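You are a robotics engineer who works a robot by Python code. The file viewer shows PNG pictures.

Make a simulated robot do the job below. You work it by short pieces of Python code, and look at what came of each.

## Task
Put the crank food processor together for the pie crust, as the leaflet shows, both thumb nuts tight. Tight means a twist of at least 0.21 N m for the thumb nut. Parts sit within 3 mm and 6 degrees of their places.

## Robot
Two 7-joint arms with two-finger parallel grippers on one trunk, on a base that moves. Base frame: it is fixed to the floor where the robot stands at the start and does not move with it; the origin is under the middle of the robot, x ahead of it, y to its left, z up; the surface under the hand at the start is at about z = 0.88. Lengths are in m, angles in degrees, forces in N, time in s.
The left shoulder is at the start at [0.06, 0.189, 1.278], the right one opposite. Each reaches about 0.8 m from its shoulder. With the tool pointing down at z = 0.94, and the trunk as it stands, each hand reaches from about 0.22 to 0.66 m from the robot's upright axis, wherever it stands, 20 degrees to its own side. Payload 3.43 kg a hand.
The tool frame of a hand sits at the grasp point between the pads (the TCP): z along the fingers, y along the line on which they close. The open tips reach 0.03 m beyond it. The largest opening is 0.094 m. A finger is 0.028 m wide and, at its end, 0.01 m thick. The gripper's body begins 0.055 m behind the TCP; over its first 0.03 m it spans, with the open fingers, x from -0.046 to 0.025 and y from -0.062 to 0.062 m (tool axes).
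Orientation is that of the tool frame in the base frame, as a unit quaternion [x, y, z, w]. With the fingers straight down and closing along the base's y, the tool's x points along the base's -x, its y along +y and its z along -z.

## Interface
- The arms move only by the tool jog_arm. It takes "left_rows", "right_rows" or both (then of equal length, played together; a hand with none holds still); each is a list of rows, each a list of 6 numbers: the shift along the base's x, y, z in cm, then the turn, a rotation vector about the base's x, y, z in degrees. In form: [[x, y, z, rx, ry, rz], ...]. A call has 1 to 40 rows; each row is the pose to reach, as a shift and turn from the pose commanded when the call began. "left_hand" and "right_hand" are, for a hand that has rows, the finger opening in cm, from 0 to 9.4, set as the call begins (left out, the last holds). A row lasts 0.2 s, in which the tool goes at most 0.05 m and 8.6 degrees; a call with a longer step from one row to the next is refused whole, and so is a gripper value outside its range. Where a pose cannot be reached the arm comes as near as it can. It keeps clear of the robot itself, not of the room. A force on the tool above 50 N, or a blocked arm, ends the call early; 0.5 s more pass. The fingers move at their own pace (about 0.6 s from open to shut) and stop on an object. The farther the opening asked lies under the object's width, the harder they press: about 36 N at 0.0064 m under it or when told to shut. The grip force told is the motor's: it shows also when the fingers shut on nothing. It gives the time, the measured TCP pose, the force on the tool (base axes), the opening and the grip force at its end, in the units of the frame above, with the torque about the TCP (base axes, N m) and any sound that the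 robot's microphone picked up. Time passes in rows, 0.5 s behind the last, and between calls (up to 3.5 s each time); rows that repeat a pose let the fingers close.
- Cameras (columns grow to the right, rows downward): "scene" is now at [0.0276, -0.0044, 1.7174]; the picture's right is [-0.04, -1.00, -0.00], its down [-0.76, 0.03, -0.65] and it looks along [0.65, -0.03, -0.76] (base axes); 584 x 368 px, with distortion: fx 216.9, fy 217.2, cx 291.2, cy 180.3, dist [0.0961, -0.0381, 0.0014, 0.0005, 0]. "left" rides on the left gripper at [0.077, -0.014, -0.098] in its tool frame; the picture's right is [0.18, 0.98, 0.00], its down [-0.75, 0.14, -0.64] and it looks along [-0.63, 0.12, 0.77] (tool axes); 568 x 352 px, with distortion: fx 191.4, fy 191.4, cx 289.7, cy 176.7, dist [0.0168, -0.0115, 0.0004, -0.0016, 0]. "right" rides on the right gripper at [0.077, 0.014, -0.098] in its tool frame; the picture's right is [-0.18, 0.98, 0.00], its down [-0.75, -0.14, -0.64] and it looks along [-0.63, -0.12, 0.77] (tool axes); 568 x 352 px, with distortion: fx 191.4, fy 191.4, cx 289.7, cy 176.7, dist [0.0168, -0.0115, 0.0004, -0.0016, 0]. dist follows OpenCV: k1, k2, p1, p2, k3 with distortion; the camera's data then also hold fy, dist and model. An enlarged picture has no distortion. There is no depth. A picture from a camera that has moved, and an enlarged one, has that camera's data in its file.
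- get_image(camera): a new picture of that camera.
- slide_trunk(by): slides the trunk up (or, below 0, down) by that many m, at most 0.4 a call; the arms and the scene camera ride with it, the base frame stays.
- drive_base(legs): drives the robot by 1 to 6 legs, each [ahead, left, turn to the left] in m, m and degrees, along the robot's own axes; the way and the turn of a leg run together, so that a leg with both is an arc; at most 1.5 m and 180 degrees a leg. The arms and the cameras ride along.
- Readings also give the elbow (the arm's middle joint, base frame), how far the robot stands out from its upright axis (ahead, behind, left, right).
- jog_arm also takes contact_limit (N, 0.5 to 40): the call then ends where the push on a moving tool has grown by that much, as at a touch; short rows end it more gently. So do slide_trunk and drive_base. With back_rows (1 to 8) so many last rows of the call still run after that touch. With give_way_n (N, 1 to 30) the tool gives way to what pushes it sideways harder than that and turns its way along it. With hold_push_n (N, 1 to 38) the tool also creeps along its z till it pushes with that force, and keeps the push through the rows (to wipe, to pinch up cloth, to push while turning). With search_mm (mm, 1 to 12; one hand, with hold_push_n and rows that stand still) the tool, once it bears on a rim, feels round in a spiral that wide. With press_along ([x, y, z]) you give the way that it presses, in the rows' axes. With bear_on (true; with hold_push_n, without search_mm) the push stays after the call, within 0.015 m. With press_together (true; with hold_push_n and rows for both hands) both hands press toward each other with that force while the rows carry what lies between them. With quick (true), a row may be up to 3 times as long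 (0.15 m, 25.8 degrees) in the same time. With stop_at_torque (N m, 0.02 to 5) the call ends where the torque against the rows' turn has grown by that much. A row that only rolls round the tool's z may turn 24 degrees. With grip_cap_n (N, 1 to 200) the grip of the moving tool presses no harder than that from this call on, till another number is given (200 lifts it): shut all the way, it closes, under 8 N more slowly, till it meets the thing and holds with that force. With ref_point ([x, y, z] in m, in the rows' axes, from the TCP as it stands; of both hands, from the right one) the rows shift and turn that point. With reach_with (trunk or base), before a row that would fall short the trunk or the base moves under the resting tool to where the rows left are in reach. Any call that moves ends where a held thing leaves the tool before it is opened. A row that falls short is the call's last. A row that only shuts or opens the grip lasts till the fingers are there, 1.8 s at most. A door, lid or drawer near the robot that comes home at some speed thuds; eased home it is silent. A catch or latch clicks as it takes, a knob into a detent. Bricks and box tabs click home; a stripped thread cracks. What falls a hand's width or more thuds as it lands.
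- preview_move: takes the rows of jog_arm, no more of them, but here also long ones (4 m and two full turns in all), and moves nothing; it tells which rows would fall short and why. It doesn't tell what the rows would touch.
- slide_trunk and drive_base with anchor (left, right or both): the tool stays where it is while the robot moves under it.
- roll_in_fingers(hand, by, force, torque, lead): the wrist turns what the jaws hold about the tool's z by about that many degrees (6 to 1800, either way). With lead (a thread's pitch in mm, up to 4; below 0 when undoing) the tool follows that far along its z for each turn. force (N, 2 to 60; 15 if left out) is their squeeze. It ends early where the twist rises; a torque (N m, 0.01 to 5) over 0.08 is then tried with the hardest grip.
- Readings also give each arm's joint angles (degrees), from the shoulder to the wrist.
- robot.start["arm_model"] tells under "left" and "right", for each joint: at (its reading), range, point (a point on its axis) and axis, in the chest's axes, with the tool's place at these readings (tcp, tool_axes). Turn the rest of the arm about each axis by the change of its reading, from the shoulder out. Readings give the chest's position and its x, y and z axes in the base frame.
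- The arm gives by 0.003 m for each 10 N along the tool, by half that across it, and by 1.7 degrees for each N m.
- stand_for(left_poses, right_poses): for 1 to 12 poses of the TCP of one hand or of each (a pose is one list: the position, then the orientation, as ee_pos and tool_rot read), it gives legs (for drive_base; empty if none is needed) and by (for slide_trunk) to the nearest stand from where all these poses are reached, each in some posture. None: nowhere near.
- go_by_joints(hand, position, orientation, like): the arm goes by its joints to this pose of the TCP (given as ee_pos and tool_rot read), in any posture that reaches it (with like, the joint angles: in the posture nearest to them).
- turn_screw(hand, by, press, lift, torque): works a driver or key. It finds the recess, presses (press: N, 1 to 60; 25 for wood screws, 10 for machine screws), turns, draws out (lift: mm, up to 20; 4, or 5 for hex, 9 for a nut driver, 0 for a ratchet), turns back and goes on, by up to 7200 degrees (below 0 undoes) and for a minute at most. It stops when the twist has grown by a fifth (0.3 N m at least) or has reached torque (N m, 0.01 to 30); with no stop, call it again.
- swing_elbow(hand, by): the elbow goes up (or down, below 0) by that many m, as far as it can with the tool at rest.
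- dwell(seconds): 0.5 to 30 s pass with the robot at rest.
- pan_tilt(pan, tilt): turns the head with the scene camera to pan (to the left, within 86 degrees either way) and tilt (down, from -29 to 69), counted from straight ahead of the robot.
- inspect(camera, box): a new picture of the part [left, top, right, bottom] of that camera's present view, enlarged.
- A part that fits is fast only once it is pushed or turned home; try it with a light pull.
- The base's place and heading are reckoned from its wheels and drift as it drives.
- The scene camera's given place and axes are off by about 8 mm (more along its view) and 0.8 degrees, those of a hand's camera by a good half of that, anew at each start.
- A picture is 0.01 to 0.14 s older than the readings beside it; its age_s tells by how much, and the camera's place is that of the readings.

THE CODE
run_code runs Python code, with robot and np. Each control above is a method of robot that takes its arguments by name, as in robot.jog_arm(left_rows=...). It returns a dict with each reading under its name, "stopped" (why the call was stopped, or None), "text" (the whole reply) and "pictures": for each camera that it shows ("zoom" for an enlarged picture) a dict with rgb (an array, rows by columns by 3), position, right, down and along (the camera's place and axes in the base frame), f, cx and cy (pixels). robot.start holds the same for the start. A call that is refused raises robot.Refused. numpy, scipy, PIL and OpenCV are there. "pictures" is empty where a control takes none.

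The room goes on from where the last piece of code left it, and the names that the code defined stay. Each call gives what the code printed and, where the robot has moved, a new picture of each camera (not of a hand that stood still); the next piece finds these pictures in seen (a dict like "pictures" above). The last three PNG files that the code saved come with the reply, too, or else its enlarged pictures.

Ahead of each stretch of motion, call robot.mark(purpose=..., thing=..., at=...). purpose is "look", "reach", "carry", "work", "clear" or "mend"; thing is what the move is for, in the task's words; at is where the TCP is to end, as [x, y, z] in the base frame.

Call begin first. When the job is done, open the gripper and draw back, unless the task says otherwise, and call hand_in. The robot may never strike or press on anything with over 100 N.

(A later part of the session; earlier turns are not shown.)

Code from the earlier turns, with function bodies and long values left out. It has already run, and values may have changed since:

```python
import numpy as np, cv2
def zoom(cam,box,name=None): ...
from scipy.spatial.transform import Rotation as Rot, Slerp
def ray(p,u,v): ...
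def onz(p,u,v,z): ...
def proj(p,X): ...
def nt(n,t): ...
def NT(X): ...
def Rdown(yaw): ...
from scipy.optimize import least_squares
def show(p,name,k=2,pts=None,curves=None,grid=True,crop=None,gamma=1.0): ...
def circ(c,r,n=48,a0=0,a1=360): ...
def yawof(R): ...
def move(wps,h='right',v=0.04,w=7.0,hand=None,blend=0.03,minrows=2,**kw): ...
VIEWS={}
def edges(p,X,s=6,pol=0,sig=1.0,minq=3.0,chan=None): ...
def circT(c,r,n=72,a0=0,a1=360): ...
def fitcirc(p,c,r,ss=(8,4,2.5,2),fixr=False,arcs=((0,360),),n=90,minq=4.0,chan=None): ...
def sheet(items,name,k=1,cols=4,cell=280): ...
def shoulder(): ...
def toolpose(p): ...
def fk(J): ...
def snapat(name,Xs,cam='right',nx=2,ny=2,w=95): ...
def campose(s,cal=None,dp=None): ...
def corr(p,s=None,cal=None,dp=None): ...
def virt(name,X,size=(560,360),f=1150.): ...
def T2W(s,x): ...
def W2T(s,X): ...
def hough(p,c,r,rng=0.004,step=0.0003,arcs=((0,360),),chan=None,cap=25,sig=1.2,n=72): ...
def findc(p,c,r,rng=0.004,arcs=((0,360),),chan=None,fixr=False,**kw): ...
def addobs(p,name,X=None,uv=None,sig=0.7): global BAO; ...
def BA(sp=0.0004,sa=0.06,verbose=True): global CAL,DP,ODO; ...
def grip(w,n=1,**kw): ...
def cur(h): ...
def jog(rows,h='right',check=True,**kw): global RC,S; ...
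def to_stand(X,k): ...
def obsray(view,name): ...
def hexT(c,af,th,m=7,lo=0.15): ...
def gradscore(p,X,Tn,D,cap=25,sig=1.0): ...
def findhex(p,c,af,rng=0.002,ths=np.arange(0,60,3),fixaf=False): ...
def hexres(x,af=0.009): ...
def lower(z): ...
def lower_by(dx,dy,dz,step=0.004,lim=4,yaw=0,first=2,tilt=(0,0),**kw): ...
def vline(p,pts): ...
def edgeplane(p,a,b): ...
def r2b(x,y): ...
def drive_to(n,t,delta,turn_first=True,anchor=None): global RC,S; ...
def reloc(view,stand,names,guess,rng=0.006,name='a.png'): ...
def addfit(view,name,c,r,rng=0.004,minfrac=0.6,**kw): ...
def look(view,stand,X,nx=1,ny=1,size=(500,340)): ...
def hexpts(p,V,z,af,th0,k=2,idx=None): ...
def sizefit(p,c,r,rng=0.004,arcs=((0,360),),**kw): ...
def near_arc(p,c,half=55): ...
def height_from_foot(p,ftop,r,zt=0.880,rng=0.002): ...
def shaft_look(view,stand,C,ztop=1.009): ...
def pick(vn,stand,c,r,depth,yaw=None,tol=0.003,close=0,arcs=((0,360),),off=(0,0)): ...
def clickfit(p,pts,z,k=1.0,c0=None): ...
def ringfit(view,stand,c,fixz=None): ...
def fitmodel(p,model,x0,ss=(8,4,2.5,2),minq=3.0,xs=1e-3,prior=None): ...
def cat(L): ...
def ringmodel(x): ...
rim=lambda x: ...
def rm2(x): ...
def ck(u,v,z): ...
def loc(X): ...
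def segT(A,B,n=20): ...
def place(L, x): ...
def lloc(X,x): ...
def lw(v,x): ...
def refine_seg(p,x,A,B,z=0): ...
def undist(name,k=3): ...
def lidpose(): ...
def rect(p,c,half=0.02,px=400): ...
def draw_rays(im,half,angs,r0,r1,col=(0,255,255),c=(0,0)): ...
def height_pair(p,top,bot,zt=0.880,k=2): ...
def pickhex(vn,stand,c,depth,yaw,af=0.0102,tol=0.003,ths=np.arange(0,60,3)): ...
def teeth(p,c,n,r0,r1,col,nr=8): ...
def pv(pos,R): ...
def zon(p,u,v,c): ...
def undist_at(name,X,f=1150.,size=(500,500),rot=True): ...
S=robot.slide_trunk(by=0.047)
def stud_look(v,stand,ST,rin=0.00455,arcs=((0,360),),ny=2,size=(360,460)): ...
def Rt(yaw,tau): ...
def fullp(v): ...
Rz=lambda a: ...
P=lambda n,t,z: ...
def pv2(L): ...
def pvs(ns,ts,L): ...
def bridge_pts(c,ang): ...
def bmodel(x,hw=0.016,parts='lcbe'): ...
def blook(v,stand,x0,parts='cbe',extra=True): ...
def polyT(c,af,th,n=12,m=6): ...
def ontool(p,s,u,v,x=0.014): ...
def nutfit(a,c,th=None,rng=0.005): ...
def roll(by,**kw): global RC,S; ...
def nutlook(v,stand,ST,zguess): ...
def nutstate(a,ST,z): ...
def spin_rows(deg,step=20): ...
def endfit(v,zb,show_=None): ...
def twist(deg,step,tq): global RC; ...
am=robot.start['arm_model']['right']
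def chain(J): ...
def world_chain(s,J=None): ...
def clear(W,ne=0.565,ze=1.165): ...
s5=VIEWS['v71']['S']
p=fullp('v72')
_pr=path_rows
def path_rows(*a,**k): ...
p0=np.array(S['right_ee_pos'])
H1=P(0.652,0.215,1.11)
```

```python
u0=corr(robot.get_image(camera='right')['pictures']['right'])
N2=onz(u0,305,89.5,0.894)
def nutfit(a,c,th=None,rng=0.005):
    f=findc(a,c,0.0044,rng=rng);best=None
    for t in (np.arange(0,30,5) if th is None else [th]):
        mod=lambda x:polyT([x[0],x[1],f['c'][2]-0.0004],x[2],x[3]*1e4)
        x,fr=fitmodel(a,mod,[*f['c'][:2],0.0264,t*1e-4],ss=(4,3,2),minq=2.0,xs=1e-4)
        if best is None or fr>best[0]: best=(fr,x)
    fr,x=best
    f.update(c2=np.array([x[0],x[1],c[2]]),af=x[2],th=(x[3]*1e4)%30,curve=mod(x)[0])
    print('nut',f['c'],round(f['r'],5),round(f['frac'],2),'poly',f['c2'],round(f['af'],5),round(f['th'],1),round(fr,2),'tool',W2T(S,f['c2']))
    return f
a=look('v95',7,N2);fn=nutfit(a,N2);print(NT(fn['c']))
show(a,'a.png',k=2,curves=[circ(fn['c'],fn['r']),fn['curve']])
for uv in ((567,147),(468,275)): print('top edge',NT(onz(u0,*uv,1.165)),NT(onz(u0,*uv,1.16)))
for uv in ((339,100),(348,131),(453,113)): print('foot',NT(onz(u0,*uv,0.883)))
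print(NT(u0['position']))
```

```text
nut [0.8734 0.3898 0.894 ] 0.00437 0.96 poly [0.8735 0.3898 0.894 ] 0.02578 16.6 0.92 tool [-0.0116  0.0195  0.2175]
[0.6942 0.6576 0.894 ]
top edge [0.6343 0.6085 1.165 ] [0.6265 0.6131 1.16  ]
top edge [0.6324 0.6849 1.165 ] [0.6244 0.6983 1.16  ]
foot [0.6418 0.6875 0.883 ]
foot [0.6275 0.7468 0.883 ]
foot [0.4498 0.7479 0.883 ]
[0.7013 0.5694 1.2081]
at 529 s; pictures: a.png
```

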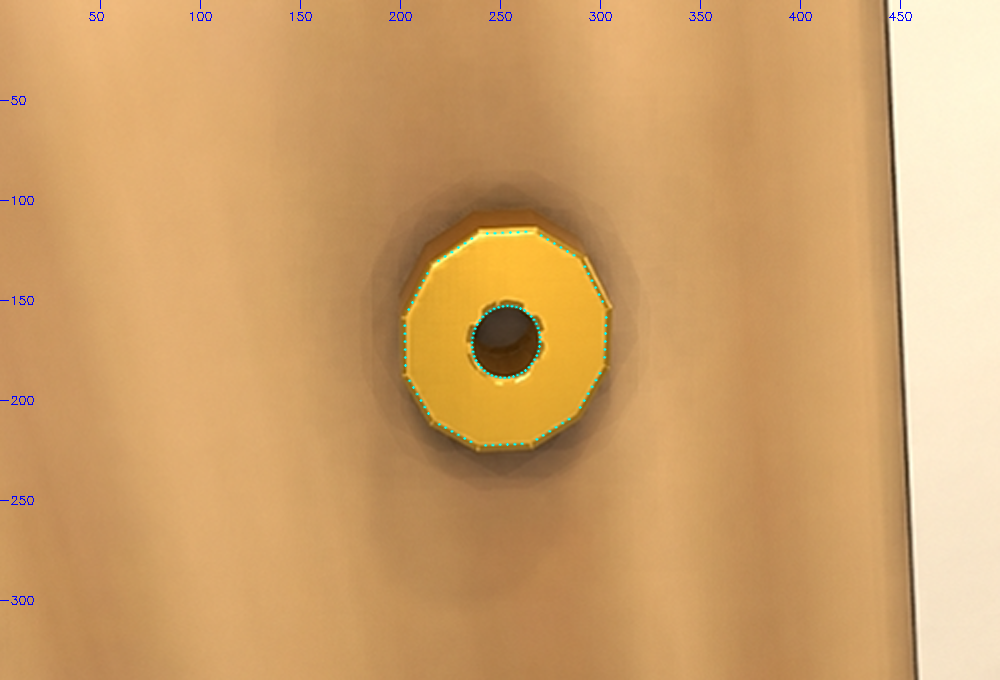

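```python
def ont(p,u,v,t):
    o,d=ray(p,u,v);T_=P(0,1,0);return o+d*(t-o@T_)/(d@T_)
for uv in ((455,216),(453,113),(348,131),(400,175)): print(uv,NT(ont(u0,*uv,0.7475)))
o,d=ray(u0,520,207);print(NT(o),NT(d))
for v,uvs in (('v74',((485,49),(481,140),(475,218),(470,250))),('v73',((465,38),(455,130),(446,212))),('v72',((453,35),(447,120),(440,210))),('v90',((516,146),(535,250),(552,340)))):
    p=fullp(v);print(v,[NT(ont(p,*uv,0.4075 if v!='v90' else 0.418)).round(3).tolist() for uv in uvs])
sc=robot.get_image(camera='scene')['pictures']['scene']
z=zoom('scene',[335,185,455,305],'a.png')
for uv in ((388,196),(344,238),(380,297)): 
    o,d=ray(sc,*uv);print(uv,NT(o),NT(d),NT(onz(sc,*uv,0.883)),NT(onz(sc,*uv,1.12)),NT(onz(sc,*uv,1.165)))
show(undist('v95',2),'b.png',k=1,gamma=0.7)
```

```text
(455, 216) [0.5716 0.7475 1.0875]
(453, 113) [0.4503 0.7475 0.8837]
(348, 131) [0.6272 0.7475 0.8818]
(400, 175) [0.5937 0.7475 1.0185]
[0.7013 0.5694 1.2081] [-0.6583  0.621  -0.4249]
v74 [[0.455, 0.408, 0.882], [0.515, 0.408, 0.989], [0.549, 0.407, 1.049], [0.562, 0.408, 1.069]]
v73 [[0.457, 0.408, 0.885], [0.527, 0.408, 1.008], [0.566, 0.408, 1.079]]
v72 [[0.456, 0.408, 0.886], [0.521, 0.408, 1.012], [0.564, 0.408, 1.096]]
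v90 [[0.452, 0.418, 0.883], [0.54, 0.418, 1.028], [0.584, 0.418, 1.109]]
(388, 196) [0.0631 0.4936 1.8043] [ 0.5688  0.3591 -0.7398] [0.7715 0.9409 0.883 ] [0.5892 0.8259 1.12  ] [0.5546 0.804  1.165 ]
(344, 238) [0.0631 0.4936 1.8043] [ 0.3626  0.3095 -0.879 ] [0.4432 0.818  0.883 ] [0.3454 0.7346 1.12  ] [0.3268 0.7187 1.165 ]
(380, 297) [0.0631 0.4936 1.8043] [ 0.3839  0.0757 -0.9202] [0.4474 0.5695 0.883 ] [0.3485 0.55   1.12  ] [0.3298 0.5463 1.165 ]
at 529 s; pictures: a.png, b.png
```

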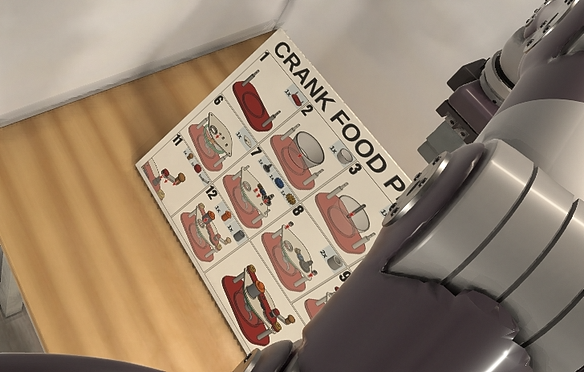

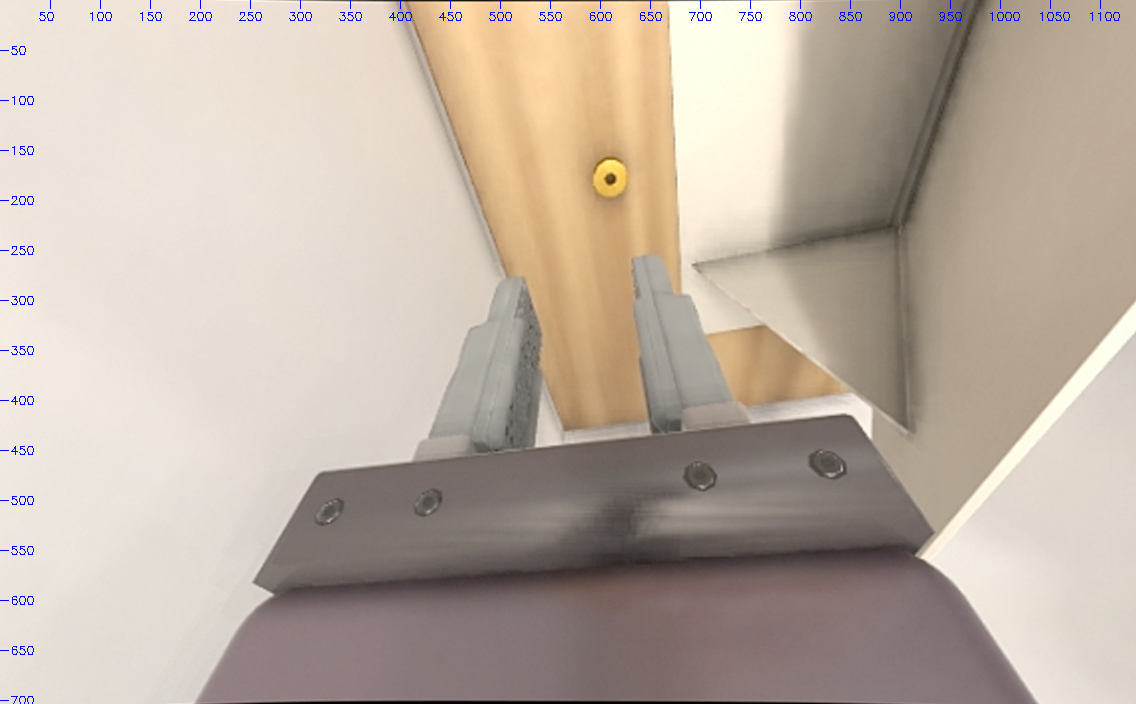

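```python
W=world_chain(S);print([NT(w).round(3) for w in W])
z=zoom('scene',[400,160,560,300])
def ball(p,c,r):
    d=c-np.array(p['position']);d/=np.linalg.norm(d);a=np.cross(d,[0,0,1.]);a/=np.linalg.norm(a);b=np.cross(d,a)
    return np.array([c+r*(np.cos(t)*a+np.sin(t)*b) for t in np.linspace(0,2*np.pi,50)])
show(z,'a.png',k=2,curves=[ball(z,W[5],0.05),ball(z,(W[4]+W[5])/2,0.05),ball(z,W[3],0.06),np.array([P(0.6,t,1.14) for t in np.arange(0.55,0.83,0.005)])],pts=[W[3],W[4],W[5],W[6],W[7]])
for v in ('v19','v71'): print(v,clear(world_chain(VIEWS[v]['S']),0.61 if v=='v19' else 0.607,1.146))
for dz in (0,0.045):
  for j3 in (5,20):
    s=dict(S);s['chest position']=np.array(S['chest position'])+[0,0,dz];tgt=P(0.6942,0.6576,0.916)
    f=lambda x:world_chain(s,[x[0],x[1],j3,x[2],0,180-x[1]-j3-x[2],0])[7]-tgt
    r_=least_squares(f,[45,85,45]);x=r_.x
    print(dz,j3,x.round(1),clear(world_chain(s,[x[0],x[1],j3,x[2],0,180-x[1]-j3-x[2],0]),0.605,1.146))
```

```text
[array([0.248, 0.465, 1.264]), array([0.249, 0.465, 1.364]), array([0.362, 0.509, 1.466]), array([0.513, 0.567, 1.482]), array([0.593, 0.598, 1.446]), array([0.715, 0.646, 1.316]), array([0.715, 0.646, 1.246]), array([0.714, 0.646, 1.111])]
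v19 (array([0.129, 0.101, 0.143]), array([0.55 , 0.488, 1.312]), array([0.753, 0.543, 1.139]))
v71 (array([0.095, 0.061, 0.118]), array([0.519, 0.539, 1.272]), array([0.721, 0.637, 1.118]))
0 5 [47.7 86.5 57.5] (array([0.133, 0.066, 0.092]), array([0.539, 0.59 , 1.335]), array([0.694, 0.657, 1.121]))
0 20 [47.7 80.6 45.7] (array([0.128, 0.063, 0.092]), array([0.53 , 0.586, 1.327]), array([0.694, 0.657, 1.121]))
0.045 5 [47.7 96.2 45.3] (array([0.128, 0.063, 0.092]), array([0.53 , 0.587, 1.327]), array([0.694, 0.657, 1.121]))
0.045 20 [47.7 91.3 31.4] (array([0.122, 0.059, 0.092]), array([0.518, 0.581, 1.315]), array([0.694, 0.657, 1.121]))
at 529 s; pictures: a.png
```

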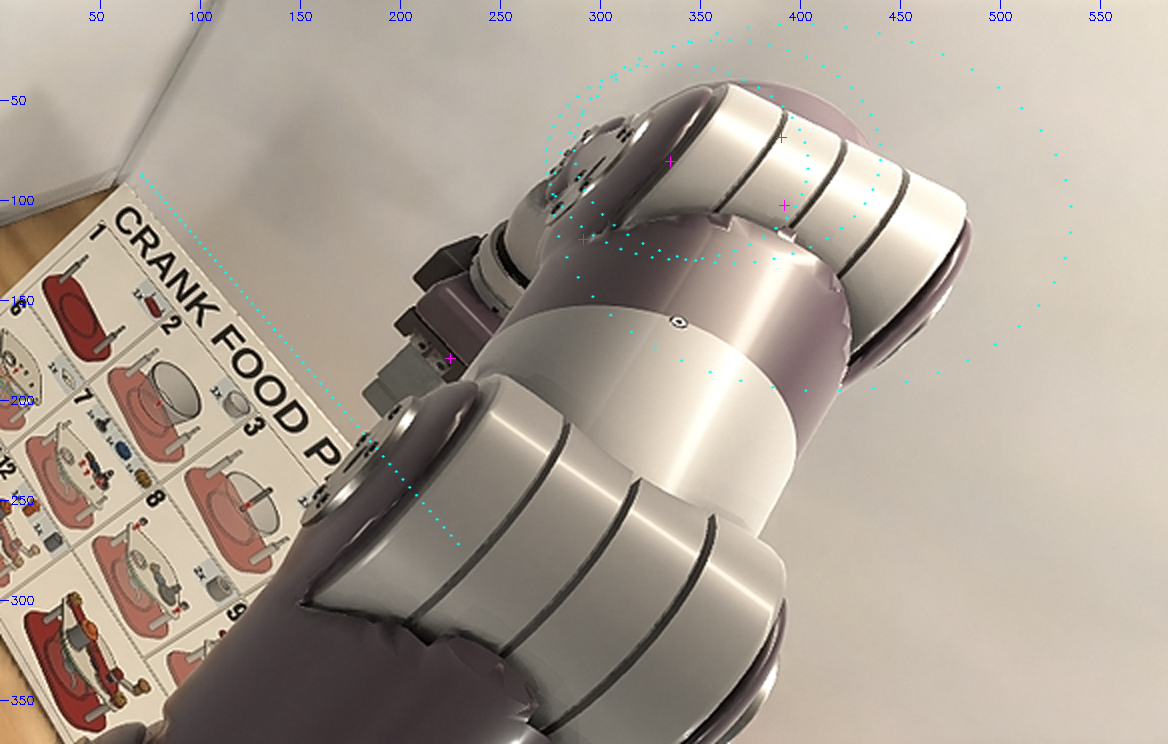

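```python
c=fn['c2'];RC=Rot.from_quat(S['right_tool_rot'])
move([(P(0.712,0.654,1.0),Rdown(63)),([c[0],c[1],0.952],Rdown(61.6))],v=0.028,blend=0.015)
print(clear(world_chain(S),0.605,1.146))
a=look('v96',7,c);fn=nutfit(a,c,th=16.6,rng=0.004)
show(a,'a.png',k=2,curves=[circ(fn['c'],fn['r']),fn['curve']])
```

```text
t 531.4 stop: None | pos [0.872, 0.3896, 0.9521] yaw 61.59 z [ 0.0027 -0.0007] F [-0.2, -0.1, -0.1] T [0.01, -0.01, 0.0] w 0.0383 g 0.0 J [47.8, 71.8, 23.7, 51.2, 0.1, 33.1, -57.8] chest z 1.3641
(array([0.165, 0.08 , 0.086]), array([0.528, 0.584, 1.364]), array([0.691, 0.654, 1.157]))
nut [0.8726 0.391  0.894 ] 0.00434 0.97 poly [0.8727 0.3911 0.894 ] 0.02708 16.7 0.88 tool [-0.0016  0.0003  0.0581]
at 531 s; pictures: scene, right, a.png
```

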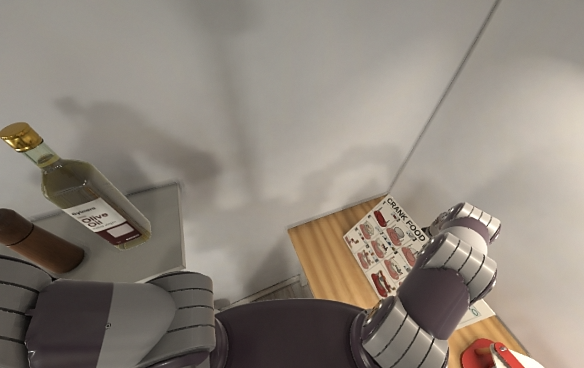

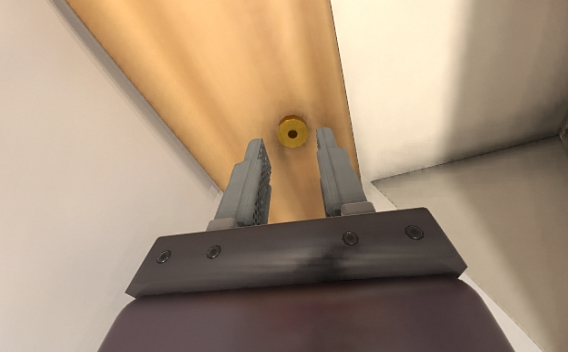

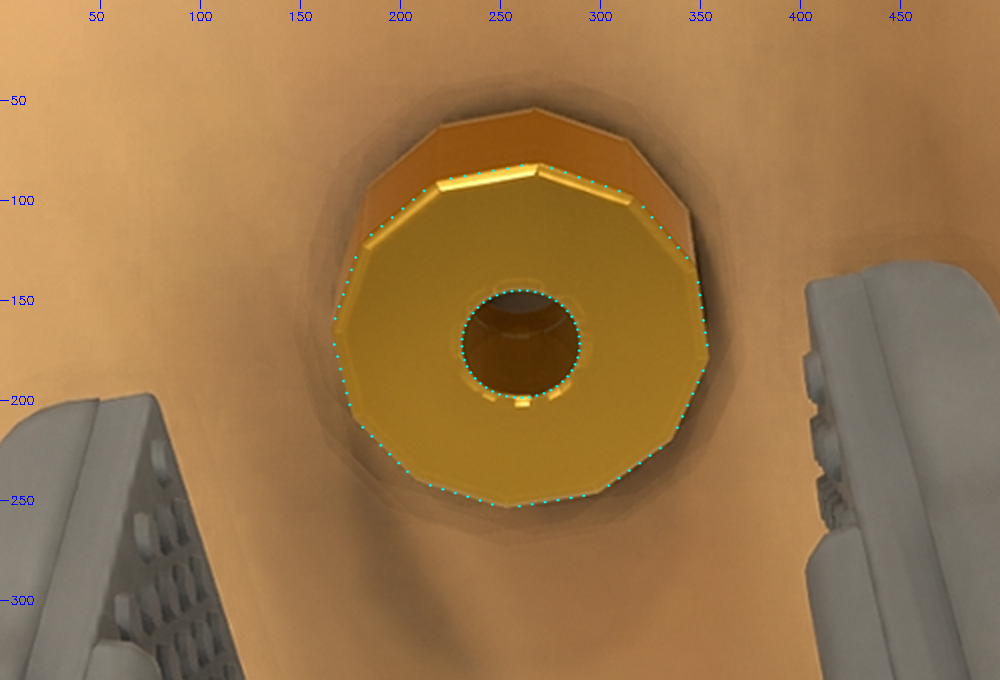

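```python
c=fn['c2']
move([([c[0],c[1],0.934],Rdown(61.7)),([c[0],c[1],0.9158],None)],v=0.015,blend=0.008)
print(clear(world_chain(S),0.605,1.146))
a=look('v97',7,c);fn=nutfit(a,c,th=16.7,rng=0.003);q=W2T(S,fn['c2'])
if abs(q[0])<0.0012 and abs(q[1])<0.002:
    grip(0);a=look('v98',7,c);fn=nutfit(a,fn['c2'],th=fn['th'],rng=0.003)
else: print('NOT GRIPPED')
show(a,'a.png',k=2,curves=[circ(fn['c'],fn['r']),fn['curve']])
for v in ('v95','v96','v97'):
    p=fullp(v);g=p['rgb'][60].astype(float)[:,2];u=300+np.argmax(np.diff(g[300:420]))+0.5;print(v,'foot edge n',NT(onz(p,u,60,0.883)))
```

```text
t 532.7 stop: None | pos [0.8721, 0.3905, 0.9148] yaw 61.59 z [0.0017 0.001 ] F [-0.1, 0.7, -1.5] T [0.02, -0.06, -0.02] w 0.0383 g 0.0 J [47.6, 80.3, 20.9, 44.9, 0.1, 33.9, -57.6] chest z 1.3641
(array([0.128, 0.062, 0.091]), array([0.528, 0.585, 1.326]), array([0.693, 0.657, 1.121]))
nut [0.8707 0.3899 0.894 ] 0.0043 0.91 poly [0.8708 0.3901 0.894 ] 0.02686 16.8 0.89 tool [0.001  0.0009 0.0208]
t 533.2 stop: None | pos [0.8722, 0.391, 0.9147] yaw 61.49 z [-0.001   0.0017] F [-0.1, -0.8, -0.5] T [0.0, 0.01, -0.01] w 0.0264 g 35.1 J [47.5, 80.4, 20.8, 44.8, 0.1, 34.1, -57.6] chest z 1.364
nut [0.8715 0.3902 0.894 ] 0.0043 0.91 poly [0.8716 0.3904 0.894 ] 0.02686 16.4 0.65 tool [0.0008 0.0002 0.0207]
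v95 foot edge n [0.6435 0.6292 0.883 ]
v96 foot edge n [0.6414 0.6186 0.883 ]
v97 foot edge n [0.6405 0.6139 0.883 ]
at 533 s; pictures: scene, right, a.png
```

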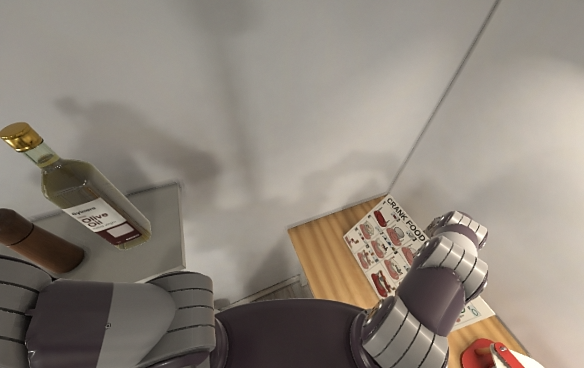

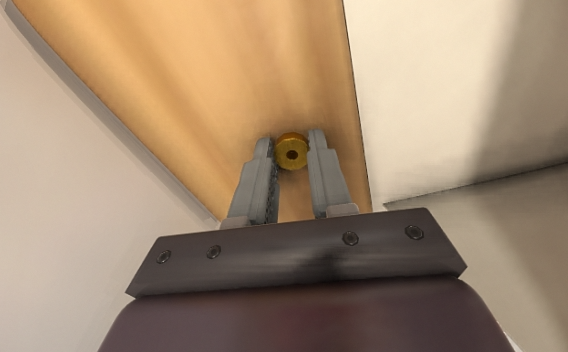

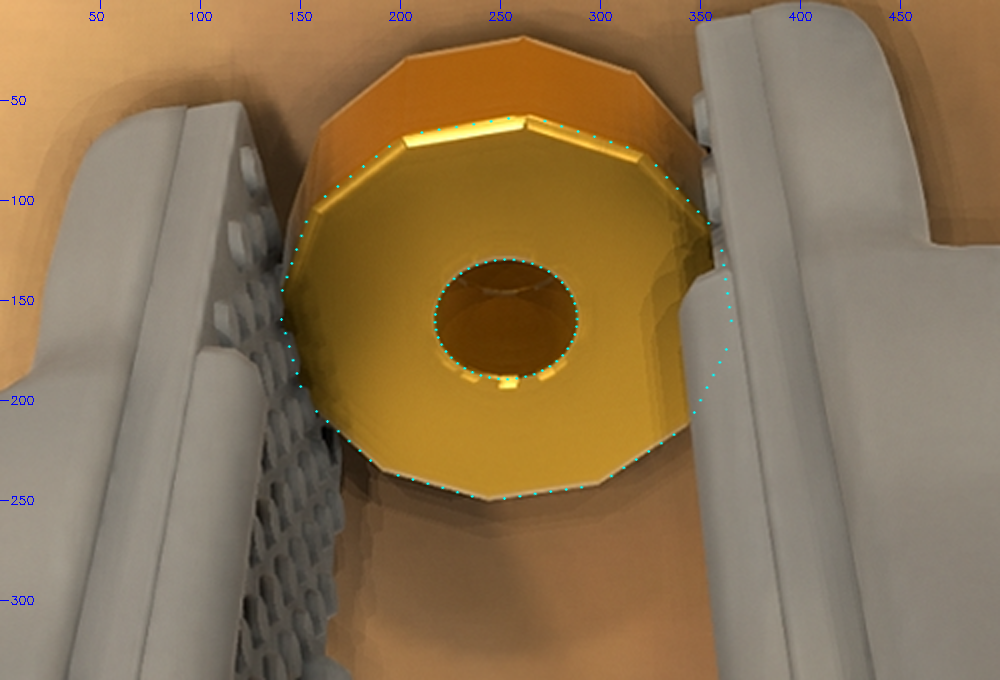

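```python
HP=np.array([0.0003,0.0001,0.0215]);LS=np.array([0.719,0.100,1.0275]);yw=123
robot.mark(purpose='carry',thing='thumb nut',at=[LS[0],LS[1],1.05])
move([(P(0.70,0.657,0.945),None),(P(0.718,0.65,1.0),None),(P(0.718,0.60,1.115),Rdown(66)),(P(0.70,0.39,1.118),Rdown(100)),([LS[0],LS[1],1.115],Rdown(yw)),([LS[0],LS[1],1.099],None)],v=0.032,w=7.5,blend=0.018)
a,ft,fi=stud_look('v99',7,LS,rin=0.00434,ny=3,size=(400,560))
```

```text
t 537.9 stop: None | pos [0.7191, 0.1004, 1.0998] yaw 123.03 z [-0.0018  0.001 ] F [-0.1, -0.3, -0.2] T [-0.02, 0.02, 0.0] w 0.0264 g 35.7 J [89.2, 35.2, 32.8, 81.5, -0.1, 30.5, -160.3] chest z 1.3649
tip [0.7183 0.099  1.0275] 0.00307 0.81
bore [0.7193 0.0999 1.0783] 0.00433 0.93 [0.0006 0.0001 0.0215]
delta [-0.001  -0.0009 -0.0508]
at 538 s; pictures: scene, right, a.png
```

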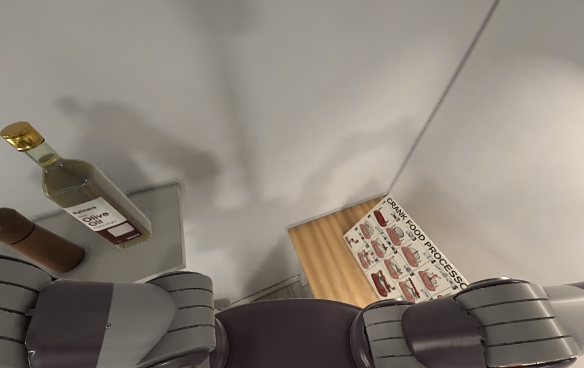

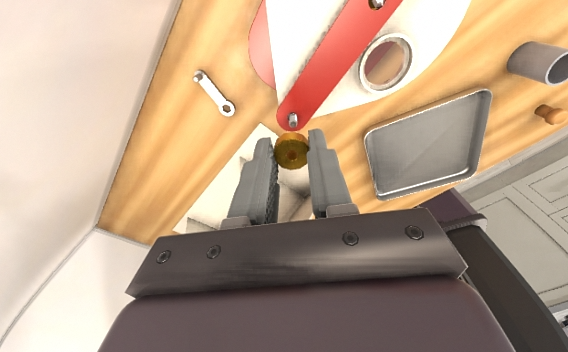

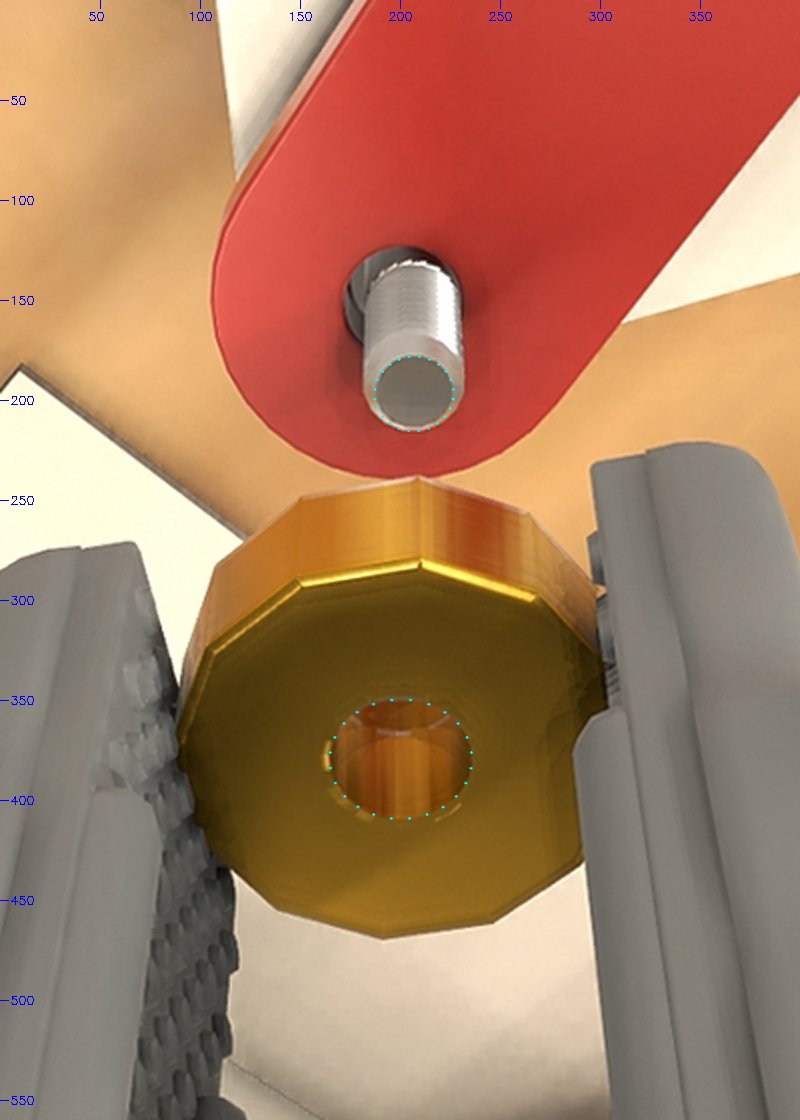

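```python
lower_by(-0.0009,-0.0009,0.052,step=0.004,lim=5,first=3)
def nutnow(v,stand,ST,name='a.png'):
    g=T2W(S,HP);a=look(v,stand,[ST[0],ST[1],g[2]-0.004],ny=1,size=(400,340))
    yw=yawof(Rot.from_quat(S['right_tool_rot']))
    f=nutfit(a,np.array([ST[0],ST[1],g[2]]),rng=0.003,th=(yw+15)%30)
    t=findc(a,[*f['c2'][:2],1.0275],0.003,rng=0.0012);dz=zon(a,*proj(a,t['c'])[0],f['c2'])[2]-g[2]
    print('tip',t['c'],round(t['r'],5),round(t['frac'],2),'over nut top',round(dz,5))
    show(a,name,k=2,curves=[f['curve'],circ(t['c'],t['r'],20)]);return f,t,dz
f,t,dz=nutnow('v100',7,ft['c'])
```

```text
t 541.1 stop: stopped in row 13 (right hand): the force on the tool changed by as much as was asked; the commanded pose now lies on the row's line, as far along as the tool got | pos [0.7192, 0.0982, 1.0535] yaw 123.03 z [-0.001  -0.0018] F [0.7, -1.4, -0.3] T [-0.01, -0.02, 0.0] w 0.0264 g 35.9 J [89.4, 41.9, 34.3, 77.7, -0.3, 26.1, -160.4] chest z 1.3648
   >> stopped in row 13 (right hand): the force on the tool changed by as much as was asked; the commanded pose now lies on the row's line, as far along as the tool got
sank 0.0463
nut [0.7195 0.0975 1.032 ] 0.00435 0.79 poly [0.7195 0.0977 1.032 ] 0.02685 17.9 0.72 tool [0.0006 0.     0.0215]
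tip [0.719  0.0986 1.0275] 0.00296 0.8 over nut top -0.00291
at 541 s; pictures: scene, right, a.png
```

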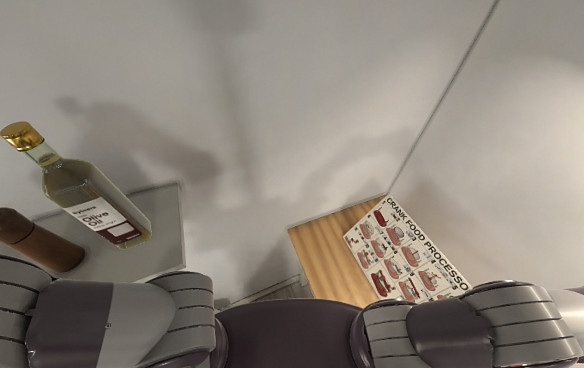

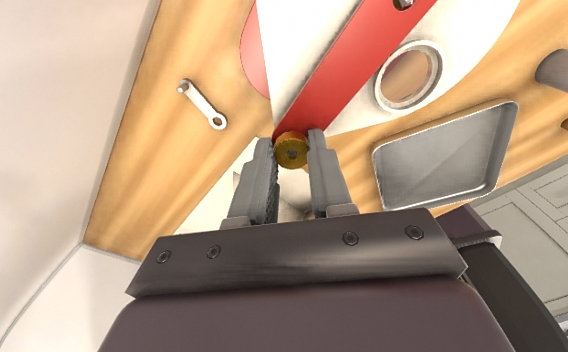

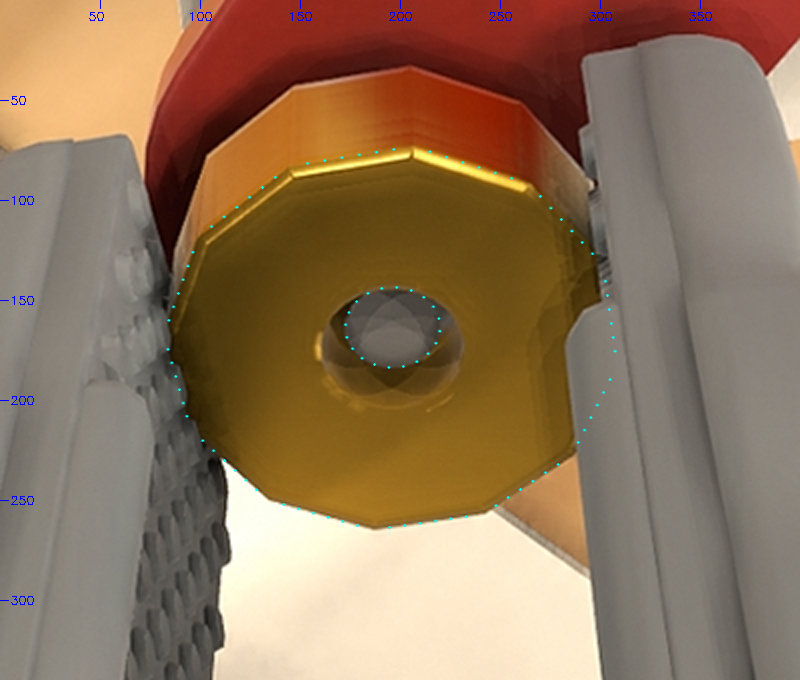

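```python
robot.mark(purpose='work',thing='thumb nut',at=[0.719,0.098,1.047])
def ramp(deg,step=21):
    n=int(np.ceil(abs(deg)/step))+1;s=np.cumsum(np.r_[0.45,np.ones(n-2),0.35]);return deg*s/s[-1]
def stroke(deg,first=False,tq=0.13):
    rows=([[0,0,-0.06,0,0,-5]] if first else [[0]*6])
    z=-0.06 if first else 0;a0=-5 if first else 0
    rows+=[[0,0,z,0,0,float(a0+x)] for x in ramp(-deg-a0,20)]
    jog(rows,check=False,stop_at_torque=tq,**({} if first else {'right_hand':0}))
    return S['stopped']
def back(deg,dx=0,dy=0,dz=-0.00052):
    rows=[[0]*6]+[[0,0,0,0,0,float(x)] for x in ramp(deg-6,20)]+[[100*dx,100*dy,100*dz,0,0,deg]]
    jog(rows,check=False,right_hand=3.4)
stroke(150,first=True)
f,t,dz=nutnow('v101',7,ft['c'])
```

```text
t 543.6 stop: None | pos [0.7196, 0.0978, 1.053] yaw -26.96 z [0. 0.] F [-0.2, -4.2, -0.7] T [-0.05, 0.01, 0.01] w 0.0264 g 35.5 J [89.3, 41.9, 34.3, 77.8, -0.2, 25.8, -10.5] chest z 1.363
nut [0.7189 0.0982 1.0315] 0.00432 1.0 poly [0.7191 0.0981 1.0315] 0.02687 17.9 0.72 tool [0.0006 0.     0.0215]
tip [0.72   0.0975 1.0275] 0.00299 0.89 over nut top -0.00234
at 544 s; pictures: scene, right, a.png
```

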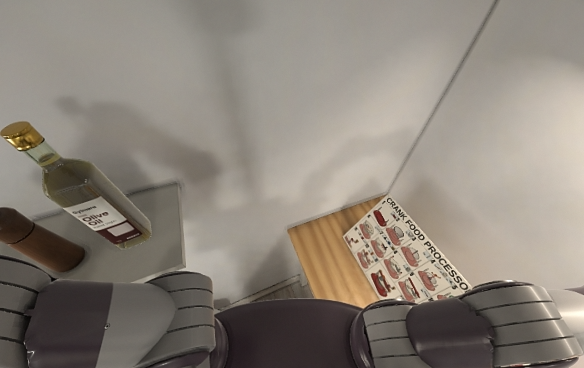

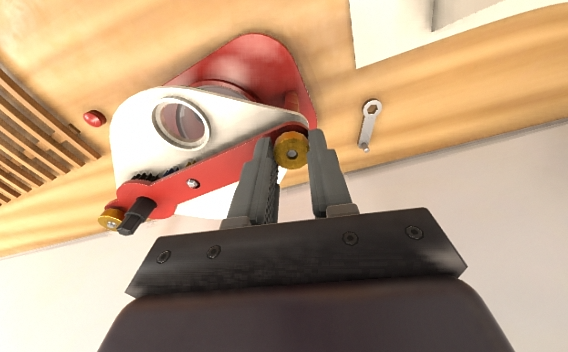

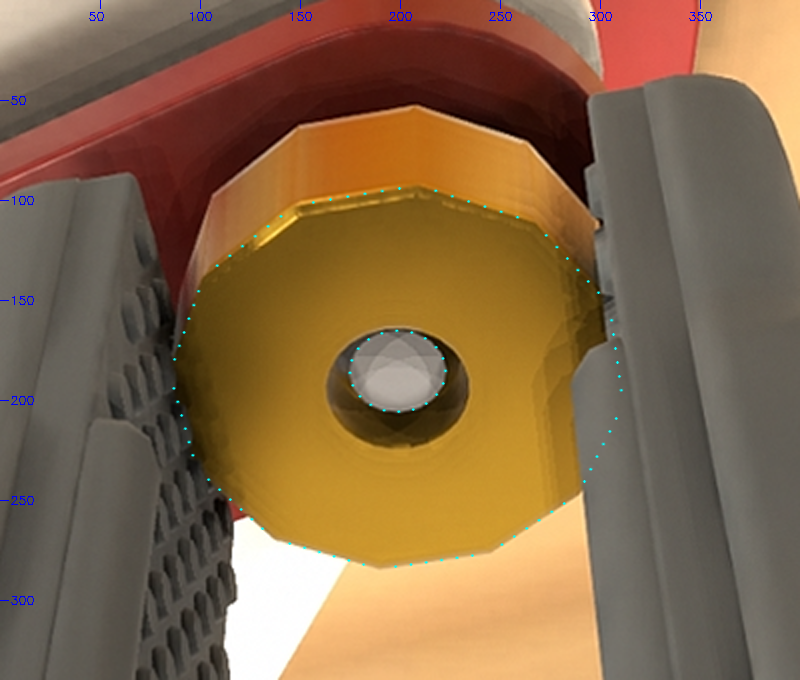

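```python
for i in range(10):
    F=np.array(S['right_ft_force']);d=np.clip(F[:2]*0.00015*0.6,-0.0006,0.0006)
    back(150,d[0],d[1])
    if S['stopped']: break
    if stroke(150): break
    if abs(S['right_wrist_torque'][2])>0.1: break
RC=Rot.from_quat(S['right_tool_rot'])
f,t,dz=nutnow('v102',7,ft['c'])
```

```text
t 547.3 stop: None | pos [0.7189, 0.0984, 1.0523] yaw 123.18 z [-0.0026  0.0037] F [-0.2, -0.4, -0.4] T [-0.03, 0.01, 0.04] w 0.0341 g 0.1 J [89.4, 42.2, 34.3, 77.5, 0.0, 26.2, -160.9] chest z 1.3647
t 550.0 stop: None | pos [0.7192, 0.0981, 1.0515] yaw -26.93 z [0. 0.] F [-0.8, -2.4, 0.6] T [-0.04, 0.0, 0.03] w 0.0264 g 35.7 J [89.3, 42.1, 34.4, 77.5, -0.4, 25.9, -10.3] chest z 1.3655
t 552.9 stop: None | pos [0.7187, 0.0984, 1.0511] yaw 123.28 z [0.0027 0.0008] F [-0.1, 0.2, 0.0] T [-0.04, -0.03, -0.02] w 0.0341 g 0.1 J [89.4, 42.3, 34.3, 77.6, -0.2, 25.8, -160.9] chest z 1.365
t 555.5 stop: None | pos [0.7199, 0.0987, 1.0501] yaw -26.96 z [0. 0.] F [-0.5, -1.9, 0.5] T [-0.05, 0.01, 0.0] w 0.0263 g 35.6 J [89.4, 42.3, 34.3, 77.6, -0.1, 25.7, -10.7] chest z 1.3651
t 558.1 stop: None | pos [0.7196, 0.0988, 1.0496] yaw 123.28 z [-0.0018  0.0009] F [0.0, -0.4, -0.2] T [0.0, -0.02, 0.0] w 0.0342 g 0.1 J [89.5, 42.4, 34.2, 77.5, -0.1, 25.9, -160.9] chest z 1.3651
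t 560.7 stop: None | pos [0.7199, 0.0987, 1.0505] yaw -27.07 z [ 0.0019 -0.0005] F [2.6, -3.0, 0.3] T [-0.07, -0.03, 0.01] w 0.0262 g 36.1 J [89.4, 42.2, 34.4, 77.7, 0.0, 25.6, -10.7] chest z 1.3648
t 563.7 stop: None | pos [0.7207, 0.0992, 1.051] yaw 123.18 z [ 0.0035 -0.0019] F [-0.4, -0.4, 0.9] T [0.0, 0.01, -0.05] w 0.0342 g 0.0 J [89.5, 42.2, 34.4, 77.6, 0.0, 25.6, -161.1] chest z 1.3645
t 566.3 stop: None | pos [0.7203, 0.0997, 1.0506] yaw -27.18 z [-0.0039  0.0009] F [-0.1, -0.7, -0.3] T [0.01, 0.02, -0.03] w 0.0261 g 36.4 J [89.4, 42.3, 34.4, 77.4, -0.3, 26.0, -10.3] chest z 1.3645
t 569.1 stop: None | pos [0.7203, 0.0987, 1.0505] yaw 123.28 z [-0.0001 -0.0045] F [0.5, 0.5, -0.5] T [0.01, 0.01, -0.03] w 0.0342 g 0.0 J [89.5, 42.4, 34.2, 77.7, -0.4, 25.6, -160.7] chest z 1.3645
t 571.8 stop: None | pos [0.7188, 0.0987, 1.0507] yaw -27.07 z [-0.0039  0.0009] F [0.8, 1.1, -0.5] T [0.0, -0.03, 0.01] w 0.0262 g 36.1 J [89.6, 42.5, 34.3, 77.4, -0.1, 26.0, -10.7] chest z 1.3644
t 574.5 stop: None | pos [0.72, 0.0989, 1.0493] yaw 123.13 z [0. 0.] F [-0.7, -1.1, -0.2] T [-0.01, -0.01, 0.01] w 0.0341 g 0.1 J [89.5, 42.5, 34.2, 77.3, -0.1, 25.9, -160.9] chest z 1.3645
t 577.1 stop: None | pos [0.7193, 0.0978, 1.049] yaw -27.07 z [-0.0034  0.0029] F [-3.6, 1.8, 1.9] T [-0.05, 0.03, 0.07] w 0.0263 g 36.3 J [89.5, 42.8, 34.1, 77.4, -0.2, 25.9, -10.5] chest z 1.364
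t 580.4 stop: None | pos [0.7187, 0.0977, 1.0492] yaw 123.13 z [-0.0045  0.0001] F [0.7, -0.1, 0.0] T [-0.01, 0.02, 0.0] w 0.034 g 0.0 J [89.4, 42.9, 33.8, 77.7, -0.5, 25.7, -160.5] chest z 1.3633
t 583.0 stop: None | pos [0.7188, 0.0993, 1.0476] yaw -27.29 z [-0.0019  0.0005] F [1.0, 2.7, -0.9] T [-0.12, -0.03, 0.02] w 0.0261 g 36.0 J [89.6, 43.0, 33.9, 77.5, 0.1, 25.7, -10.8] chest z 1.3632
t 585.7 stop: None | pos [0.7185, 0.0997, 1.0478] yaw 123.28 z [-0.0008  0.0027] F [-0.3, 0.2, 0.3] T [-0.04, 0.03, 0.0] w 0.0342 g 0.1 J [89.5, 42.9, 34.0, 77.5, 0.0, 25.7, -161.2] chest z 1.3632
t 588.3 stop: None | pos [0.7187, 0.0995, 1.0479] yaw -26.93 z [-0.0024 -0.0015] F [0.8, -0.5, 0.3] T [0.0, 0.0, 0.04] w 0.0259 g 36.3 J [89.4, 42.7, 34.2, 77.6, -0.4, 25.5, -10.4] chest z 1.3648
t 591.1 stop: None | pos [0.7184, 0.0994, 1.0475] yaw 123.03 z [-0.001  -0.0018] F [-0.4, 0.0, 0.1] T [0.0, 0.02, 0.0] w 0.0344 g 0.0 J [89.4, 42.9, 33.9, 77.6, -0.4, 25.5, -160.4] chest z 1.3652
t 593.5 stop: stopped in row 8 (right hand): the torque grew by the amount asked; the commanded pose is now the measured one | pos [0.7184, 0.0994, 1.0472] yaw 15.63 z [0.0014 0.0042] F [-0.1, -1.3, 0.4] T [-0.01, -0.01, -0.08] w 0.0261 g 36.1 J [89.5, 43.0, 33.9, 77.6, 0.2, 25.5, -53.5] chest z 1.3652
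   >> stopped in row 8 (right hand): the torque grew by the amount asked; the commanded pose is now the measured one
nut [0.7184 0.0995 1.0257] 0.00439 0.71 poly [0.7187 0.0993 1.0257] 0.02662 29.2 0.6 tool [-0.0002 -0.0002  0.0215]
tip [0.7188 0.0996 1.0275] 0.00297 0.97 over nut top 0.00191
at 594 s; pictures: scene, right, a.png
```

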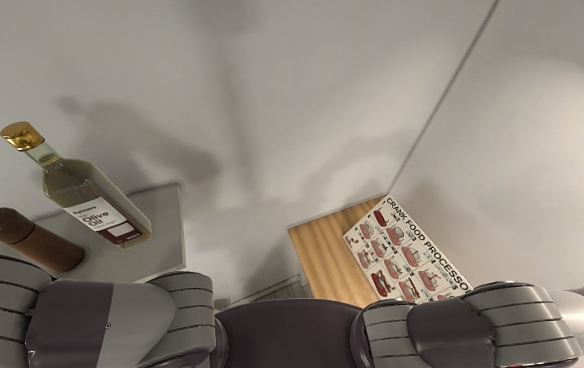

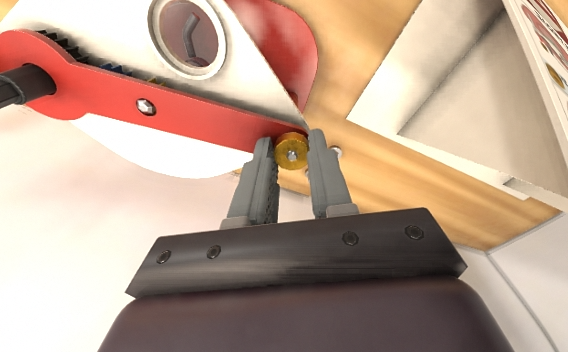

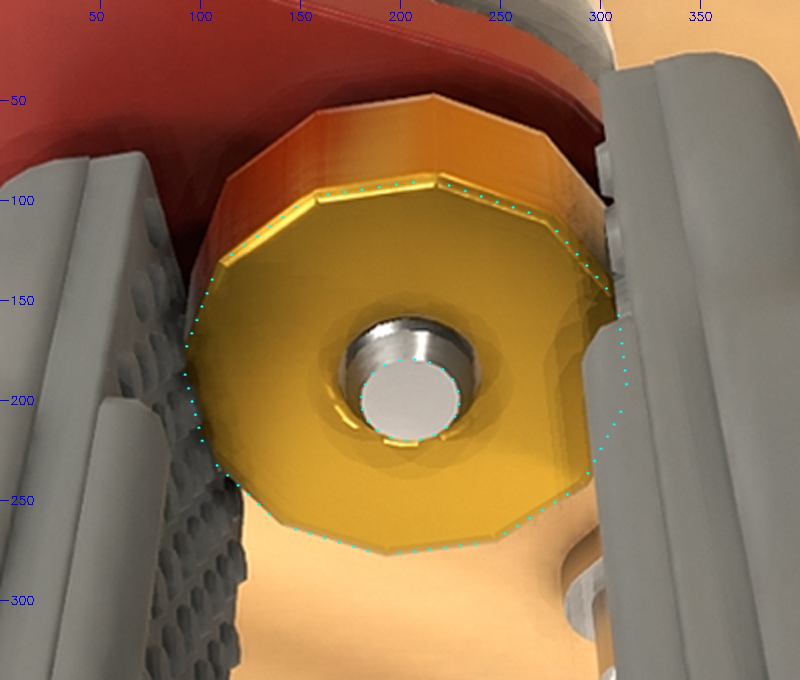

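```python
twist(24,2.0,0.45)
```

```text
t 596.2 stop: None | pos [0.7185, 0.0995, 1.0471] yaw -7.57 z [-0.002   0.0001] F [-2.1, -0.6, -0.4] T [-0.05, 0.03, 0.22] w 0.0261 g 36.0 J [89.5, 43.1, 33.9, 77.6, 0.0, 25.6, -30.1] chest z 1.3652
turned 23.2 torque [-0.05, 0.03, 0.22]
['clock: 596.2']
at 596 s; pictures: scene, right
```

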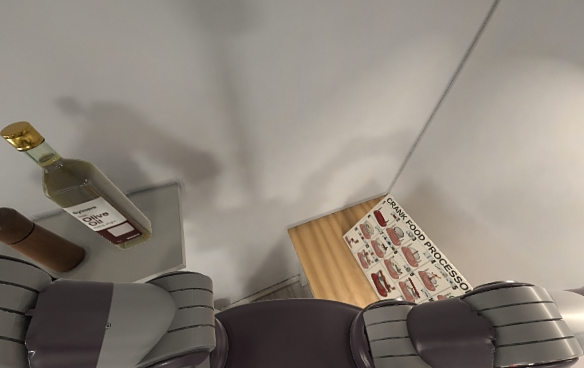

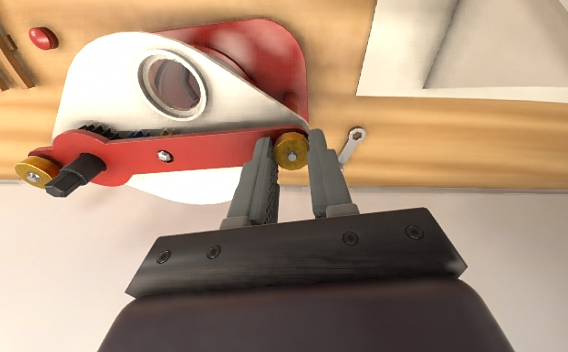

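```python
twist(21,2.0,0.2)
f,t,dz=nutnow('v103',7,ft['c'])
```

```text
t 599.1 stop: None | pos [0.718, 0.0983, 1.0482] yaw -29.18 z [0. 0.] F [1.4, 1.5, 0.5] T [0.01, -0.01, 0.15] w 0.0261 g 35.9 J [89.5, 43.0, 33.9, 77.6, -0.1, 25.4, -8.6] chest z 1.3652
turned 21.62 torque [0.01, -0.01, 0.15]
['clock: 599.1']
nut [0.7179 0.0984 1.0267] 0.00438 0.76 poly [0.718  0.0982 1.0267] 0.02701 15.5 0.79 tool [-0.0001 -0.0001  0.0215]
tip [0.7188 0.0977 1.0275] 0.003 1.0 over nut top 0.00222
at 599 s; pictures: scene, right, a.png
```

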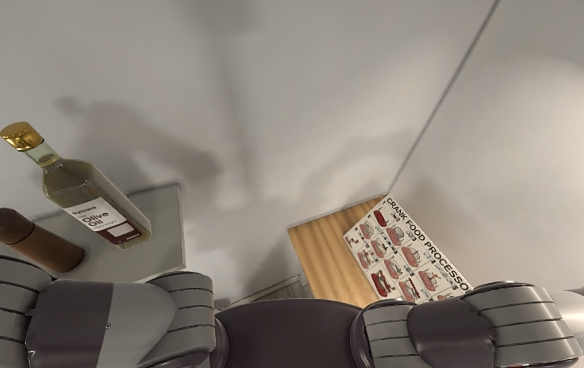

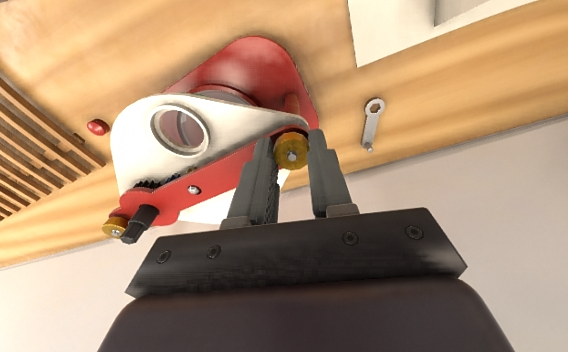

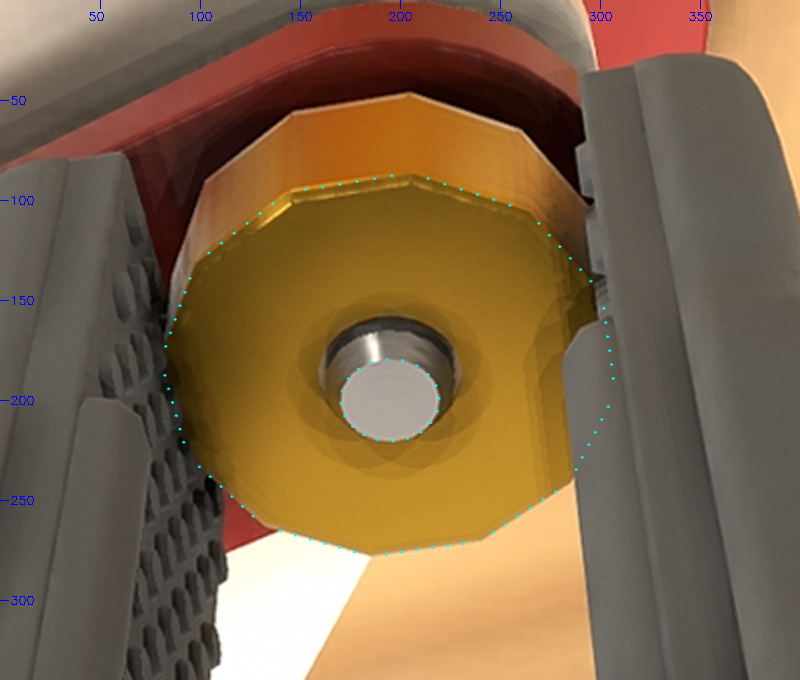

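```python
back(90,0,0,-0.0005)
grip(0)
twist(5,0.5,0.45)
```

```text
t 601.3 stop: None | pos [0.719, 0.0977, 1.048] yaw 60.67 z [-0.0023  0.0079] F [0.0, -0.2, 0.3] T [0.01, -0.02, -0.03] w 0.0342 g 0.1 J [89.7, 43.3, 33.7, 77.3, 0.4, 26.0, -99.0] chest z 1.3652
t 602.4 stop: None | pos [0.7187, 0.0981, 1.048] yaw 60.67 z [0.0024 0.0037] F [-3.8, -2.3, -0.1] T [-0.05, -0.03, 0.05] w 0.0261 g 36.5 J [89.6, 43.1, 34.0, 77.5, 0.3, 25.3, -98.9] chest z 1.3643
t 604.6 stop: None | pos [0.7188, 0.0982, 1.048] yaw 56.56 z [-0.0027  0.0008] F [-3.3, -1.7, -0.2] T [-0.04, 0.0, 0.25] w 0.0261 g 36.0 J [89.4, 43.1, 33.9, 77.5, -0.1, 25.5, -94.2] chest z 1.3655
turned 4.11 torque [-0.04, 0.0, 0.25]
['clock: 604.6']
at 605 s; pictures: scene, right
```

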